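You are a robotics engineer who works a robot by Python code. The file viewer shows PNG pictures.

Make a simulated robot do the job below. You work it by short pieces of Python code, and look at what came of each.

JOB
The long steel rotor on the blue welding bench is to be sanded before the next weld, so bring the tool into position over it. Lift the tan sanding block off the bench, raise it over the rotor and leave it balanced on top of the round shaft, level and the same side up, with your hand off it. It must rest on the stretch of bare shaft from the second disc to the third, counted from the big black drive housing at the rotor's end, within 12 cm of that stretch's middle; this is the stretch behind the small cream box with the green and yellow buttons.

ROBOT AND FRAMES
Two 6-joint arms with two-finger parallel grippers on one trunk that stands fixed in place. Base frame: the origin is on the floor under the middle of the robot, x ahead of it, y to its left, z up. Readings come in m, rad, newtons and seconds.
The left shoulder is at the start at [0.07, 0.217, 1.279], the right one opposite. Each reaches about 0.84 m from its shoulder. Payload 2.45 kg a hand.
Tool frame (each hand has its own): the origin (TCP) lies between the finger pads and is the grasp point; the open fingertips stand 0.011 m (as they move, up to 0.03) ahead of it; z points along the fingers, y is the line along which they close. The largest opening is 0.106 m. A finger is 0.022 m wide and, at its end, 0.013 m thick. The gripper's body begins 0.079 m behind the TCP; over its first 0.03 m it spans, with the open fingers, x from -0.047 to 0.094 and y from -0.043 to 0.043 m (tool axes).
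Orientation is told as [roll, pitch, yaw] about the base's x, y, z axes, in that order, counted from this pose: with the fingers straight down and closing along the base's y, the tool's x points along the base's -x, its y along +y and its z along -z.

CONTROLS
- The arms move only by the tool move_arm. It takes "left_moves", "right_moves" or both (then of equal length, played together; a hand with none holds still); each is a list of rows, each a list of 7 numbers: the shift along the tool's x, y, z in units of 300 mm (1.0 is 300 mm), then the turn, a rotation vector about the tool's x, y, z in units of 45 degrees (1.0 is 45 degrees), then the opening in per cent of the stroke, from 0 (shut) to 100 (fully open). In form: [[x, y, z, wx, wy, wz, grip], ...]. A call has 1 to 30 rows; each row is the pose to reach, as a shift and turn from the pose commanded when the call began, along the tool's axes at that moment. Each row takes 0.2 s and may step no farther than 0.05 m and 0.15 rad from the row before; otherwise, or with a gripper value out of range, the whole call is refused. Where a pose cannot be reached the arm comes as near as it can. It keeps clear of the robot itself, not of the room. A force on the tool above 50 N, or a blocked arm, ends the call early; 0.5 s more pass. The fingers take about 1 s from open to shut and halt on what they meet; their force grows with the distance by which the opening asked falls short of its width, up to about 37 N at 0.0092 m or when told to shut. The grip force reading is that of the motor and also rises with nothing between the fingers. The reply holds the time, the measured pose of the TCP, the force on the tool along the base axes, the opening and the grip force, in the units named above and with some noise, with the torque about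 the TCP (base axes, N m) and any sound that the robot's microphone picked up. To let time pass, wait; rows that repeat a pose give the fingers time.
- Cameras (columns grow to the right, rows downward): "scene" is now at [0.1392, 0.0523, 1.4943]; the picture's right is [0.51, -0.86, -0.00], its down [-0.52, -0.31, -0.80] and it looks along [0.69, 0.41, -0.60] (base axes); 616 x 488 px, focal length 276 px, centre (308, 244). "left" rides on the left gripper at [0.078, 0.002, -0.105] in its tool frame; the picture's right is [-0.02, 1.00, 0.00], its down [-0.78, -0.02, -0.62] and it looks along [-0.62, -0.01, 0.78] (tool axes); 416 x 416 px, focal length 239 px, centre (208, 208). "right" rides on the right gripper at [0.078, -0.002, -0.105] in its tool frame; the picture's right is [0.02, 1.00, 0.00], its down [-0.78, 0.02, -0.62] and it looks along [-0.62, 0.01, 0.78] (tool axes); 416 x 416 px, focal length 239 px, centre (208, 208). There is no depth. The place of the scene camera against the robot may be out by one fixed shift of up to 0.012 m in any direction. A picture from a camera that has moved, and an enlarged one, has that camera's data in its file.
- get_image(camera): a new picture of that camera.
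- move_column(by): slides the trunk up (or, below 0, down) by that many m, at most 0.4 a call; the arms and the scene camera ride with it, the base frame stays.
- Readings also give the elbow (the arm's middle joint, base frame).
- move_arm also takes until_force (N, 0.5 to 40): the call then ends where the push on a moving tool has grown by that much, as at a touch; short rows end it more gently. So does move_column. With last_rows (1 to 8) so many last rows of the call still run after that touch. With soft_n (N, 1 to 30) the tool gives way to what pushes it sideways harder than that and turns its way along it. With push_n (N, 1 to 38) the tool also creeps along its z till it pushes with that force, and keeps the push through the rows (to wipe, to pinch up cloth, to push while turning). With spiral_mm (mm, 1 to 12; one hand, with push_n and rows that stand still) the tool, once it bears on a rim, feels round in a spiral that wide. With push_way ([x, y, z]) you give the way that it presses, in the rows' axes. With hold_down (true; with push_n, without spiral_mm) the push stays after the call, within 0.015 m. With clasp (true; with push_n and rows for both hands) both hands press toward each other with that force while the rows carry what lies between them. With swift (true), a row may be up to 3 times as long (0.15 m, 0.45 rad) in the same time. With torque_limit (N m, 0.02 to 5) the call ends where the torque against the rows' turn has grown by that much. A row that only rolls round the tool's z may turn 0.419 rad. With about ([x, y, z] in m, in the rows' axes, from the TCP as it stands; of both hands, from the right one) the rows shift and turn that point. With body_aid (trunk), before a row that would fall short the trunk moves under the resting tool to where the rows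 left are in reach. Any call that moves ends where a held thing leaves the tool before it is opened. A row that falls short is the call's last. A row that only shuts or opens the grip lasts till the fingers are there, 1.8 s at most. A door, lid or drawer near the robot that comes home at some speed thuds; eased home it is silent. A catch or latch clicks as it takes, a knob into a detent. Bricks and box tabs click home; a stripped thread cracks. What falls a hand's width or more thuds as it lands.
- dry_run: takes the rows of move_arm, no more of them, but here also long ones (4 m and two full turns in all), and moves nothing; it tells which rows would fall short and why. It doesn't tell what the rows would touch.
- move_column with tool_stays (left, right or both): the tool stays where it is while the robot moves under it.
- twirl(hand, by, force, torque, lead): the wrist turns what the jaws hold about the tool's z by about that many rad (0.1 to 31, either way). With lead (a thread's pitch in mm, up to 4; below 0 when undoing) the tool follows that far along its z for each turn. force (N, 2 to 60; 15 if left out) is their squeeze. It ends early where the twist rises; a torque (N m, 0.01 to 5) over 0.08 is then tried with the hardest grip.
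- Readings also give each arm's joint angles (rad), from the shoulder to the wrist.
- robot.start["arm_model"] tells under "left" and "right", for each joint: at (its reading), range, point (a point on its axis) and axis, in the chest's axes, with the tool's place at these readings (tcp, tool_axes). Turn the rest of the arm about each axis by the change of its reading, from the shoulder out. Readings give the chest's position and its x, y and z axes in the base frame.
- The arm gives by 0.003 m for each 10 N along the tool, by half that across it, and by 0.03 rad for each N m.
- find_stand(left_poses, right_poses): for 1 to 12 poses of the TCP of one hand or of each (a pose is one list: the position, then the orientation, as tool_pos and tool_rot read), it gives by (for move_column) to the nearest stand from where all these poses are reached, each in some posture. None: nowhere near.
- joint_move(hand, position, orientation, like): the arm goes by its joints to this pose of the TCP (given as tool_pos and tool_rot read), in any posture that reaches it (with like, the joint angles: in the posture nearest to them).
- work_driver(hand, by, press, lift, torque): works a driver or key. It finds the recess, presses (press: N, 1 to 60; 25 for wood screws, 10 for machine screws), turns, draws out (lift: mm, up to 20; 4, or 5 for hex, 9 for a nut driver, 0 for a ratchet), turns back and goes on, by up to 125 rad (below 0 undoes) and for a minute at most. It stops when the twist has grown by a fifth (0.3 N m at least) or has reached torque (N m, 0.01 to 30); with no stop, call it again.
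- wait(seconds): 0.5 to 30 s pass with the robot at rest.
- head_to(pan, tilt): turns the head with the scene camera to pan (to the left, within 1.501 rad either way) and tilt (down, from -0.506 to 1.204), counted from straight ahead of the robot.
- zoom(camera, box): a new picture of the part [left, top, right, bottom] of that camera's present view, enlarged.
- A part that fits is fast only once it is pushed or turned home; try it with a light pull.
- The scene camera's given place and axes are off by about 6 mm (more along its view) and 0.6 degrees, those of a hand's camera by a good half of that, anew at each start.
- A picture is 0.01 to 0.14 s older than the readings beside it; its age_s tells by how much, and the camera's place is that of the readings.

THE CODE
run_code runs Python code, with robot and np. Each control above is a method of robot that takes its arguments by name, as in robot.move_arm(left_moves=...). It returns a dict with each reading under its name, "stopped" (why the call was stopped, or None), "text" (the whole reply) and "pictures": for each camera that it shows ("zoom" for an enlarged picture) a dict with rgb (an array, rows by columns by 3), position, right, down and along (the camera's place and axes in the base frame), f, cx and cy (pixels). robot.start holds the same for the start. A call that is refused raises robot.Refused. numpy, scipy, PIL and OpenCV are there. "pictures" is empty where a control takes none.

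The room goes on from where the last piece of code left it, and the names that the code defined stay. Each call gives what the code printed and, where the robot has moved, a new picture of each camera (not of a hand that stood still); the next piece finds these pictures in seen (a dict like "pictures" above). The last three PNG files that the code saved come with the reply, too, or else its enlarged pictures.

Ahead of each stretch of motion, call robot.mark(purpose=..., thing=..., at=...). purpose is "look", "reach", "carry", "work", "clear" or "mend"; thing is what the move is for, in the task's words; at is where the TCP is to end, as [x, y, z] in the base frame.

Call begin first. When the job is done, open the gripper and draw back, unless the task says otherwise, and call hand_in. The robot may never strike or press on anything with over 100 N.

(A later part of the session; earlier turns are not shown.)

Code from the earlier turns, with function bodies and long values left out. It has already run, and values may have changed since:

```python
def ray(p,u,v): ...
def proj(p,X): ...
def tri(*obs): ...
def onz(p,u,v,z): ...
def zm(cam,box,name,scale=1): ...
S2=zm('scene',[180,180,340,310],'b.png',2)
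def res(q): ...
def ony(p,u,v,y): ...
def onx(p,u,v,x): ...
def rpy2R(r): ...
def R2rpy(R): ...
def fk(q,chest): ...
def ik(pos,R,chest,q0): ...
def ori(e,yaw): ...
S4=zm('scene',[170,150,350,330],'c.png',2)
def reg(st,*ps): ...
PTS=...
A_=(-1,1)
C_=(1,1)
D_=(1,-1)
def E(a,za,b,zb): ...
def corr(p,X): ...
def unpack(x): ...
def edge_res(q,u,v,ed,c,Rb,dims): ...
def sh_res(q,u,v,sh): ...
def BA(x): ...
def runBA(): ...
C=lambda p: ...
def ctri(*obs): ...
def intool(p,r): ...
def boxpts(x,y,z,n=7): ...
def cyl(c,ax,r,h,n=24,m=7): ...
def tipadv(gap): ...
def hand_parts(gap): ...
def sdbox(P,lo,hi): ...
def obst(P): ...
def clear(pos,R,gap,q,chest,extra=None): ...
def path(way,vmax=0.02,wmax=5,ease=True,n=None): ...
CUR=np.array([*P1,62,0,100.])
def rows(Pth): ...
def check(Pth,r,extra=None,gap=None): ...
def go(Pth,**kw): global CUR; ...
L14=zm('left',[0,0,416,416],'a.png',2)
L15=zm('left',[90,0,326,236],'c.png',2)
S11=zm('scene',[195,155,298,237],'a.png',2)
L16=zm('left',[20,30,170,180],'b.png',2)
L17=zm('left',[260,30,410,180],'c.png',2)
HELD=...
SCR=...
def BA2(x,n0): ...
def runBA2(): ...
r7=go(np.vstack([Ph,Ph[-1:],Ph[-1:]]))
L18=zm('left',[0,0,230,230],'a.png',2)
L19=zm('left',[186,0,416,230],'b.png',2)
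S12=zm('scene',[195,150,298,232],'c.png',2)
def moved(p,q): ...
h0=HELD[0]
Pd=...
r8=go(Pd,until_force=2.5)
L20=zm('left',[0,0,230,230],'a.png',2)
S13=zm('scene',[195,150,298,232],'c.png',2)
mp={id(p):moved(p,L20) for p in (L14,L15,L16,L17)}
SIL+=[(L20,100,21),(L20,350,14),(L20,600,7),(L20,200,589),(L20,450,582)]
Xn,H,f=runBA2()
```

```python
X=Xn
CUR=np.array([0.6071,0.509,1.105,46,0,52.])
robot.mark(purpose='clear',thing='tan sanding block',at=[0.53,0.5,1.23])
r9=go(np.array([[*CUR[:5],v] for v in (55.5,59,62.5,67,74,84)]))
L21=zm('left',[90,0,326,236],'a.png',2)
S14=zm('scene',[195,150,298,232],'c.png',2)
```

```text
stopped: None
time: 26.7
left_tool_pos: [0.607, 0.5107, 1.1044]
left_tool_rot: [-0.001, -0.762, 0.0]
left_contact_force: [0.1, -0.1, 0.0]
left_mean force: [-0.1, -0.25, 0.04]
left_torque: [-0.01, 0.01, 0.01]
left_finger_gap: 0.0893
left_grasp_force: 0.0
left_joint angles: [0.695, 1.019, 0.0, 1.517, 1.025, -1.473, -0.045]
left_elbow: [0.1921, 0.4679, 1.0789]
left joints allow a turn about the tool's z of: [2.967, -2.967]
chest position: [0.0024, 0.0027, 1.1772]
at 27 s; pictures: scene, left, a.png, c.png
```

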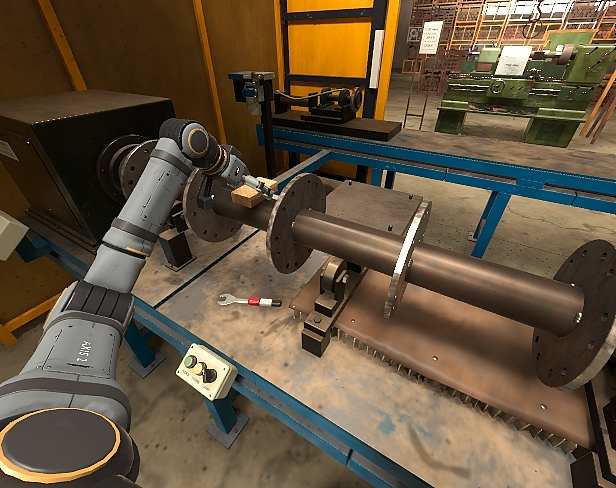

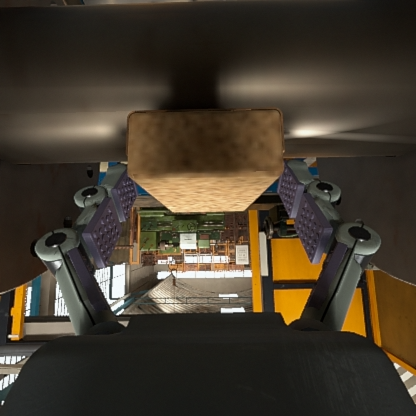

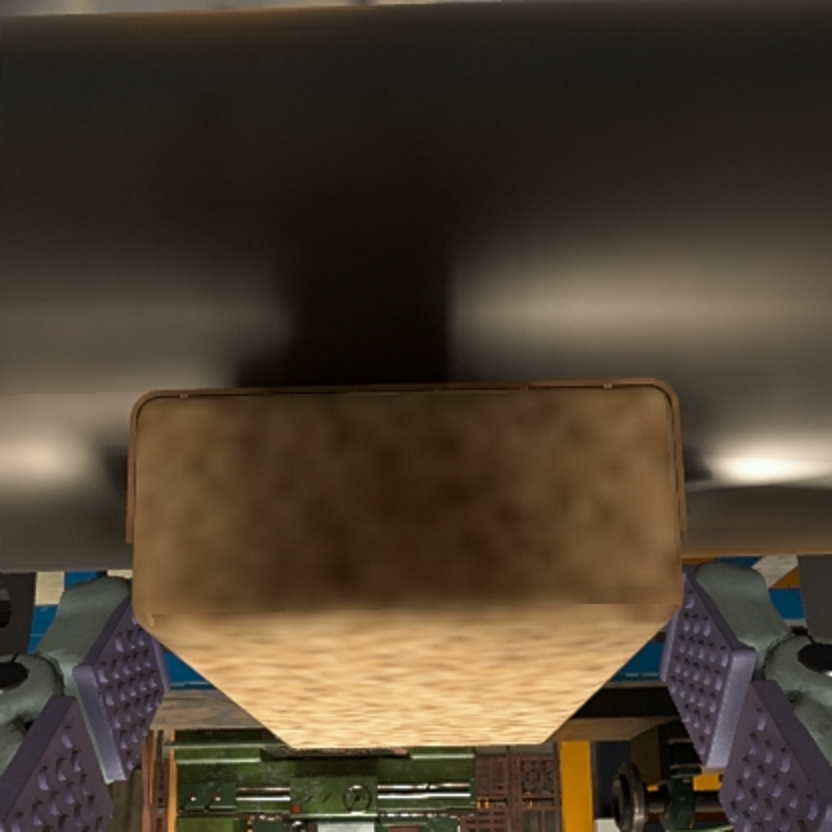

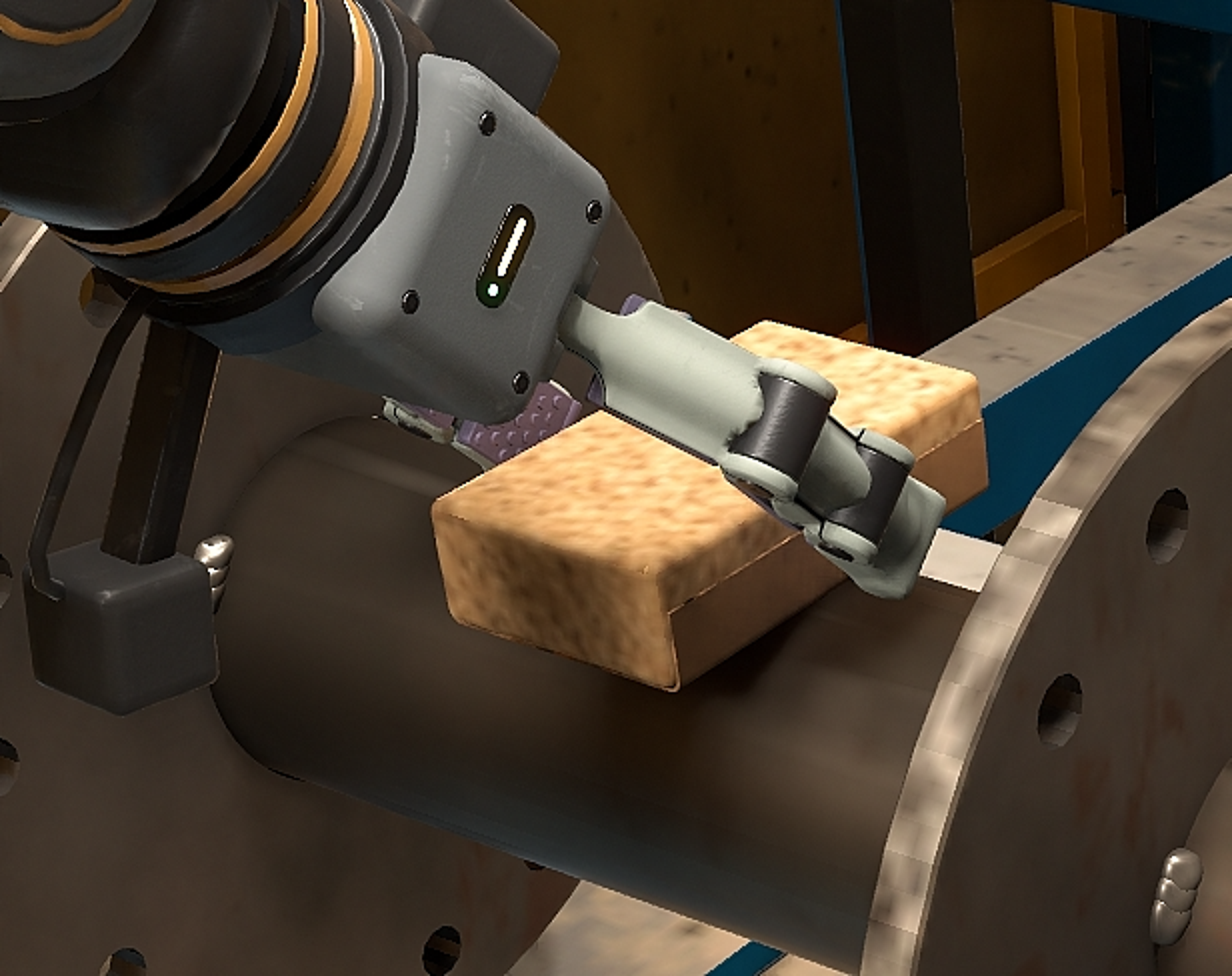

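```python
Pw=path([CUR,[0.578,0.51,1.15,45,0,100],[0.53,0.50,1.23,40,0,100]],0.025,4)
q=np.array(r9['left_joint angles']);ok=True
for w in Pw:
    q,err,m=ik(w[:3],ori(w[3],w[4]),np.array(r9['chest position']),q);print(w.round(3),q.round(2),round(err,4),round(m,2));ok&=err<1e-3 and m>0.02 and q[1]<1.4
d=robot.dry_run(left_moves=rows(Pw))['text'];print(d,ok)
if ok and 'every row is in reach' in d:
    r10=go(Pw)
    S15=zm('scene',[195,150,298,232],'c.png',2)
```

```text
[ 0.601  0.51   1.114 45.894  0.    88.645] [ 0.69  1.04  0.    1.54  1.04 -1.48 -0.03] 0.0 0.53
[ 0.591  0.51   1.129 45.601  0.    95.326] [ 0.69  1.09  0.    1.56  1.09 -1.48 -0.01] 0.0 0.52
[ 0.58   0.51   1.147 45.092  0.    99.891] [ 0.69  1.14  0.    1.59  1.14 -1.49  0.02] 0.0 0.52
[  0.567   0.509   1.167  44.336   0.    100.   ] [ 0.69  1.21  0.    1.62  1.21 -1.48  0.05] 0.0 0.53
[  0.555   0.508   1.187  43.244   0.    100.   ] [ 0.68  1.3   0.    1.65  1.29 -1.46  0.08] 0.0 0.55
[  0.544   0.505   1.205  41.989   0.    100.   ] [ 0.65  1.4   0.    1.68  1.38 -1.4   0.11] 0.0 0.61
[  0.536   0.502   1.22   40.818   0.    100.   ] [ 0.55  1.57  0.    1.71  1.53 -1.27  0.14] 0.0003 0.74
[  0.53   0.5    1.23  40.     0.   100.  ] [ 0.58  1.57  0.    1.71  1.53 -1.28  0.15] 0.0023 0.72
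left hand would fall short: row 8 (row 8: the arm can't take that pose from this posture; short by 0.011 m and 0.017 rad; the last pose is in reach with the trunk moved by -0.05 m; with body_aid the robot looks for a place from which the rows are in reach) False
at 27 s; pictures: scene
```

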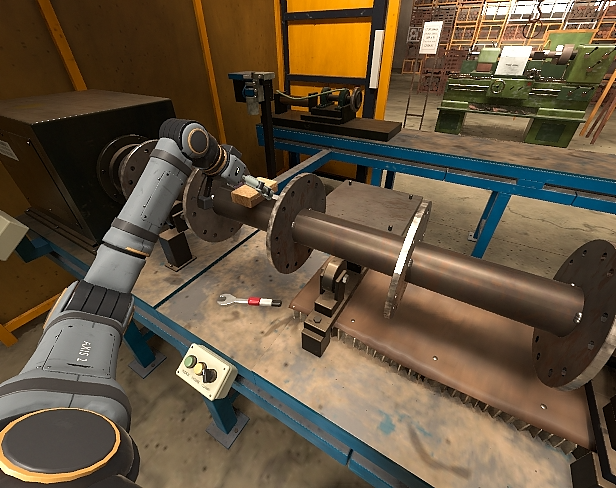

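```python
Pw=path([CUR,[0.582,0.51,1.15,46,0,100],[0.54,0.509,1.25,46,0,100]],0.025,4)
q=np.array(r9['left_joint angles']);ok=True
for w in Pw:
    q,err,m=ik(w[:3],ori(w[3],w[4]),np.array(r9['chest position']),q);print(w.round(3),q.round(2),round(err,4),round(m,2));ok&=err<1e-3 and m>0.02 and q[1]<1.4
d=robot.dry_run(left_moves=rows(Pw))['text'];print(d,ok)
if ok and 'every row is in reach' in d:
    robot.mark(purpose='clear',thing='tan sanding block',at=[0.54,0.509,1.25])
    r10=go(Pw)
    S15=zm('scene',[195,150,298,232],'c.png',2)
```

```text
[ 0.602  0.509  1.114 46.     0.    88.413] [ 0.7   1.03  0.    1.54  1.03 -1.48 -0.03] 0.0 0.53
[ 0.594  0.51   1.128 46.     0.    94.85 ] [ 0.71  1.06  0.    1.55  1.06 -1.5  -0.02] 0.0 0.5
[ 0.584  0.51   1.145 46.     0.    99.727] [ 0.73  1.09  0.    1.57  1.09 -1.54 -0.  ] 0.0 0.47
[  0.575   0.51    1.165  46.      0.    100.   ] [ 0.78  1.11  0.    1.57  1.11 -1.58  0.  ] 0.0 0.42
[  0.565   0.51    1.186  46.      0.    100.   ] [ 0.84  1.11  0.    1.58  1.11 -1.64  0.01] 0.0 0.36
[  0.556   0.51    1.207  46.      0.    100.   ] [ 0.9   1.1   0.    1.57  1.1  -1.71 -0.  ] 0.0 0.3
[  0.549   0.51    1.225  46.      0.    100.   ] [ 0.98  1.07  0.    1.56  1.07 -1.77 -0.01] 0.0 0.23
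[  0.543   0.509   1.24   46.      0.    100.   ] [ 1.04  1.05  0.    1.55  1.04 -1.83 -0.02] 0.0 0.18
[  0.54    0.509   1.25   46.      0.    100.   ] [ 1.08  1.03  0.    1.53  1.02 -1.87 -0.03] 0.0 0.14
every row is in reach True
stopped: None
time: 29.0
left_tool_pos: [0.5386, 0.5096, 1.251]
left_tool_rot: [0.001, -0.766, -0.003]
left_contact_force: [0.2, 0.3, -0.1]
left_torque: [0.01, -0.04, -0.02]
left_finger_gap: 0.1054
left_grasp_force: 0.1
left_joint angles: [1.084, 1.042, 0.0, 1.536, 1.033, -1.868, -0.033]
left_elbow: [0.2181, 0.4761, 1.1336]
left joints allow a turn about the tool's z of: [2.967, -2.967]
chest position: [0.0022, 0.0026, 1.1772]
at 29 s; pictures: scene, left, c.png
```

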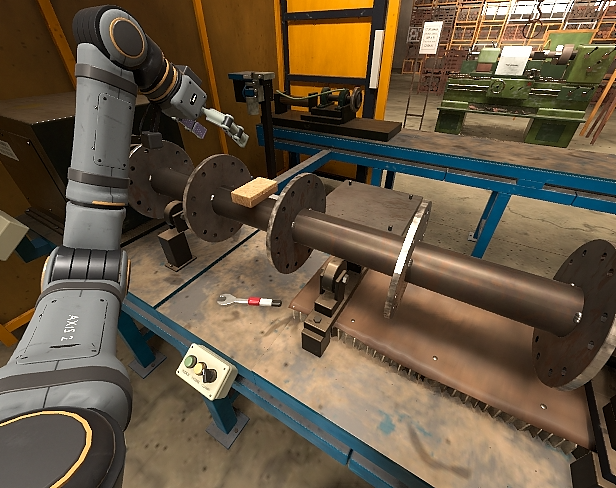

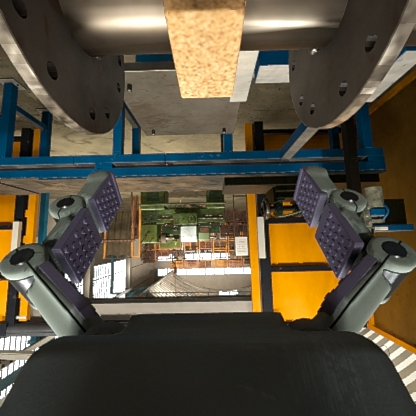

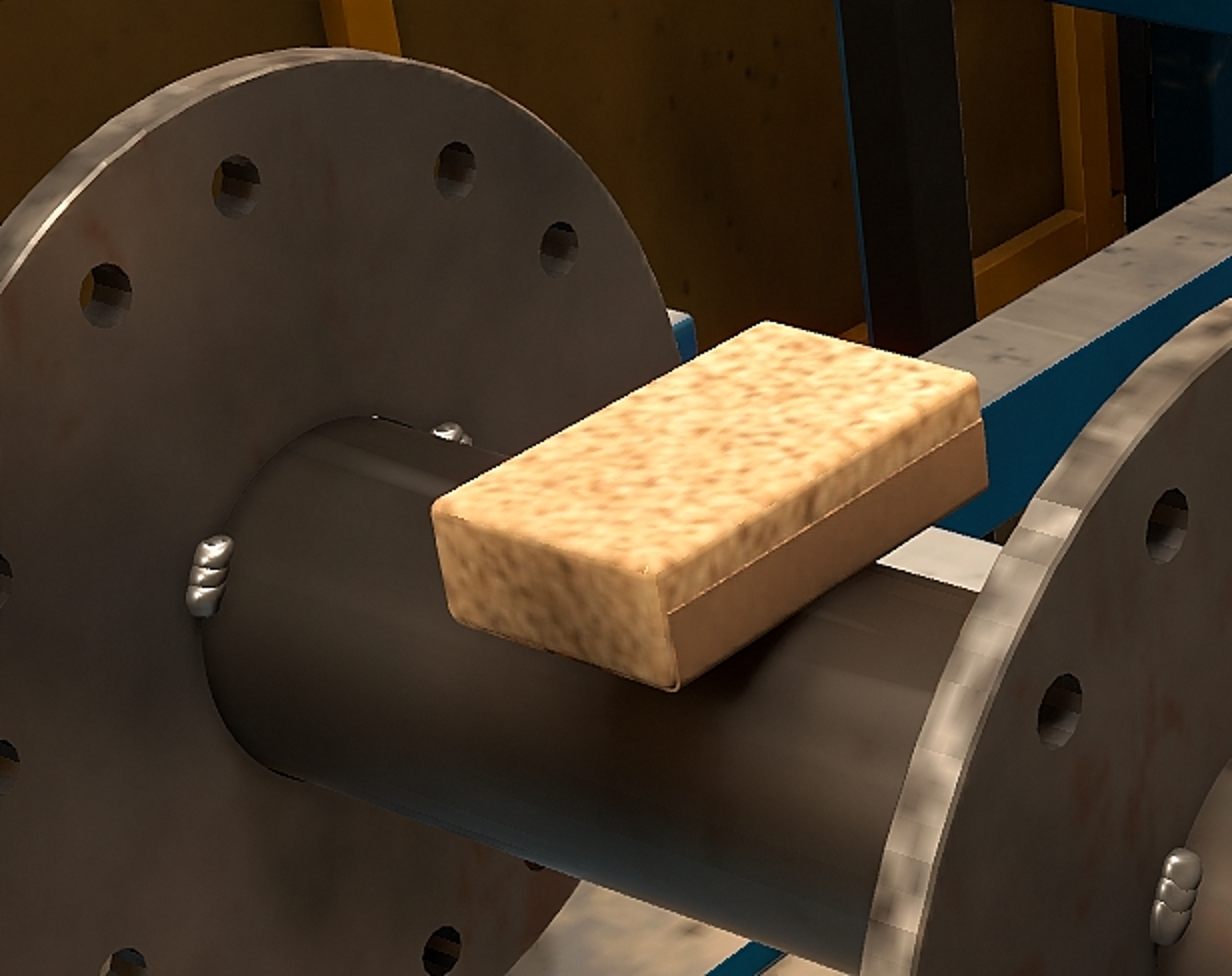

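Request:
hand_in()

```text
Handed in.
```

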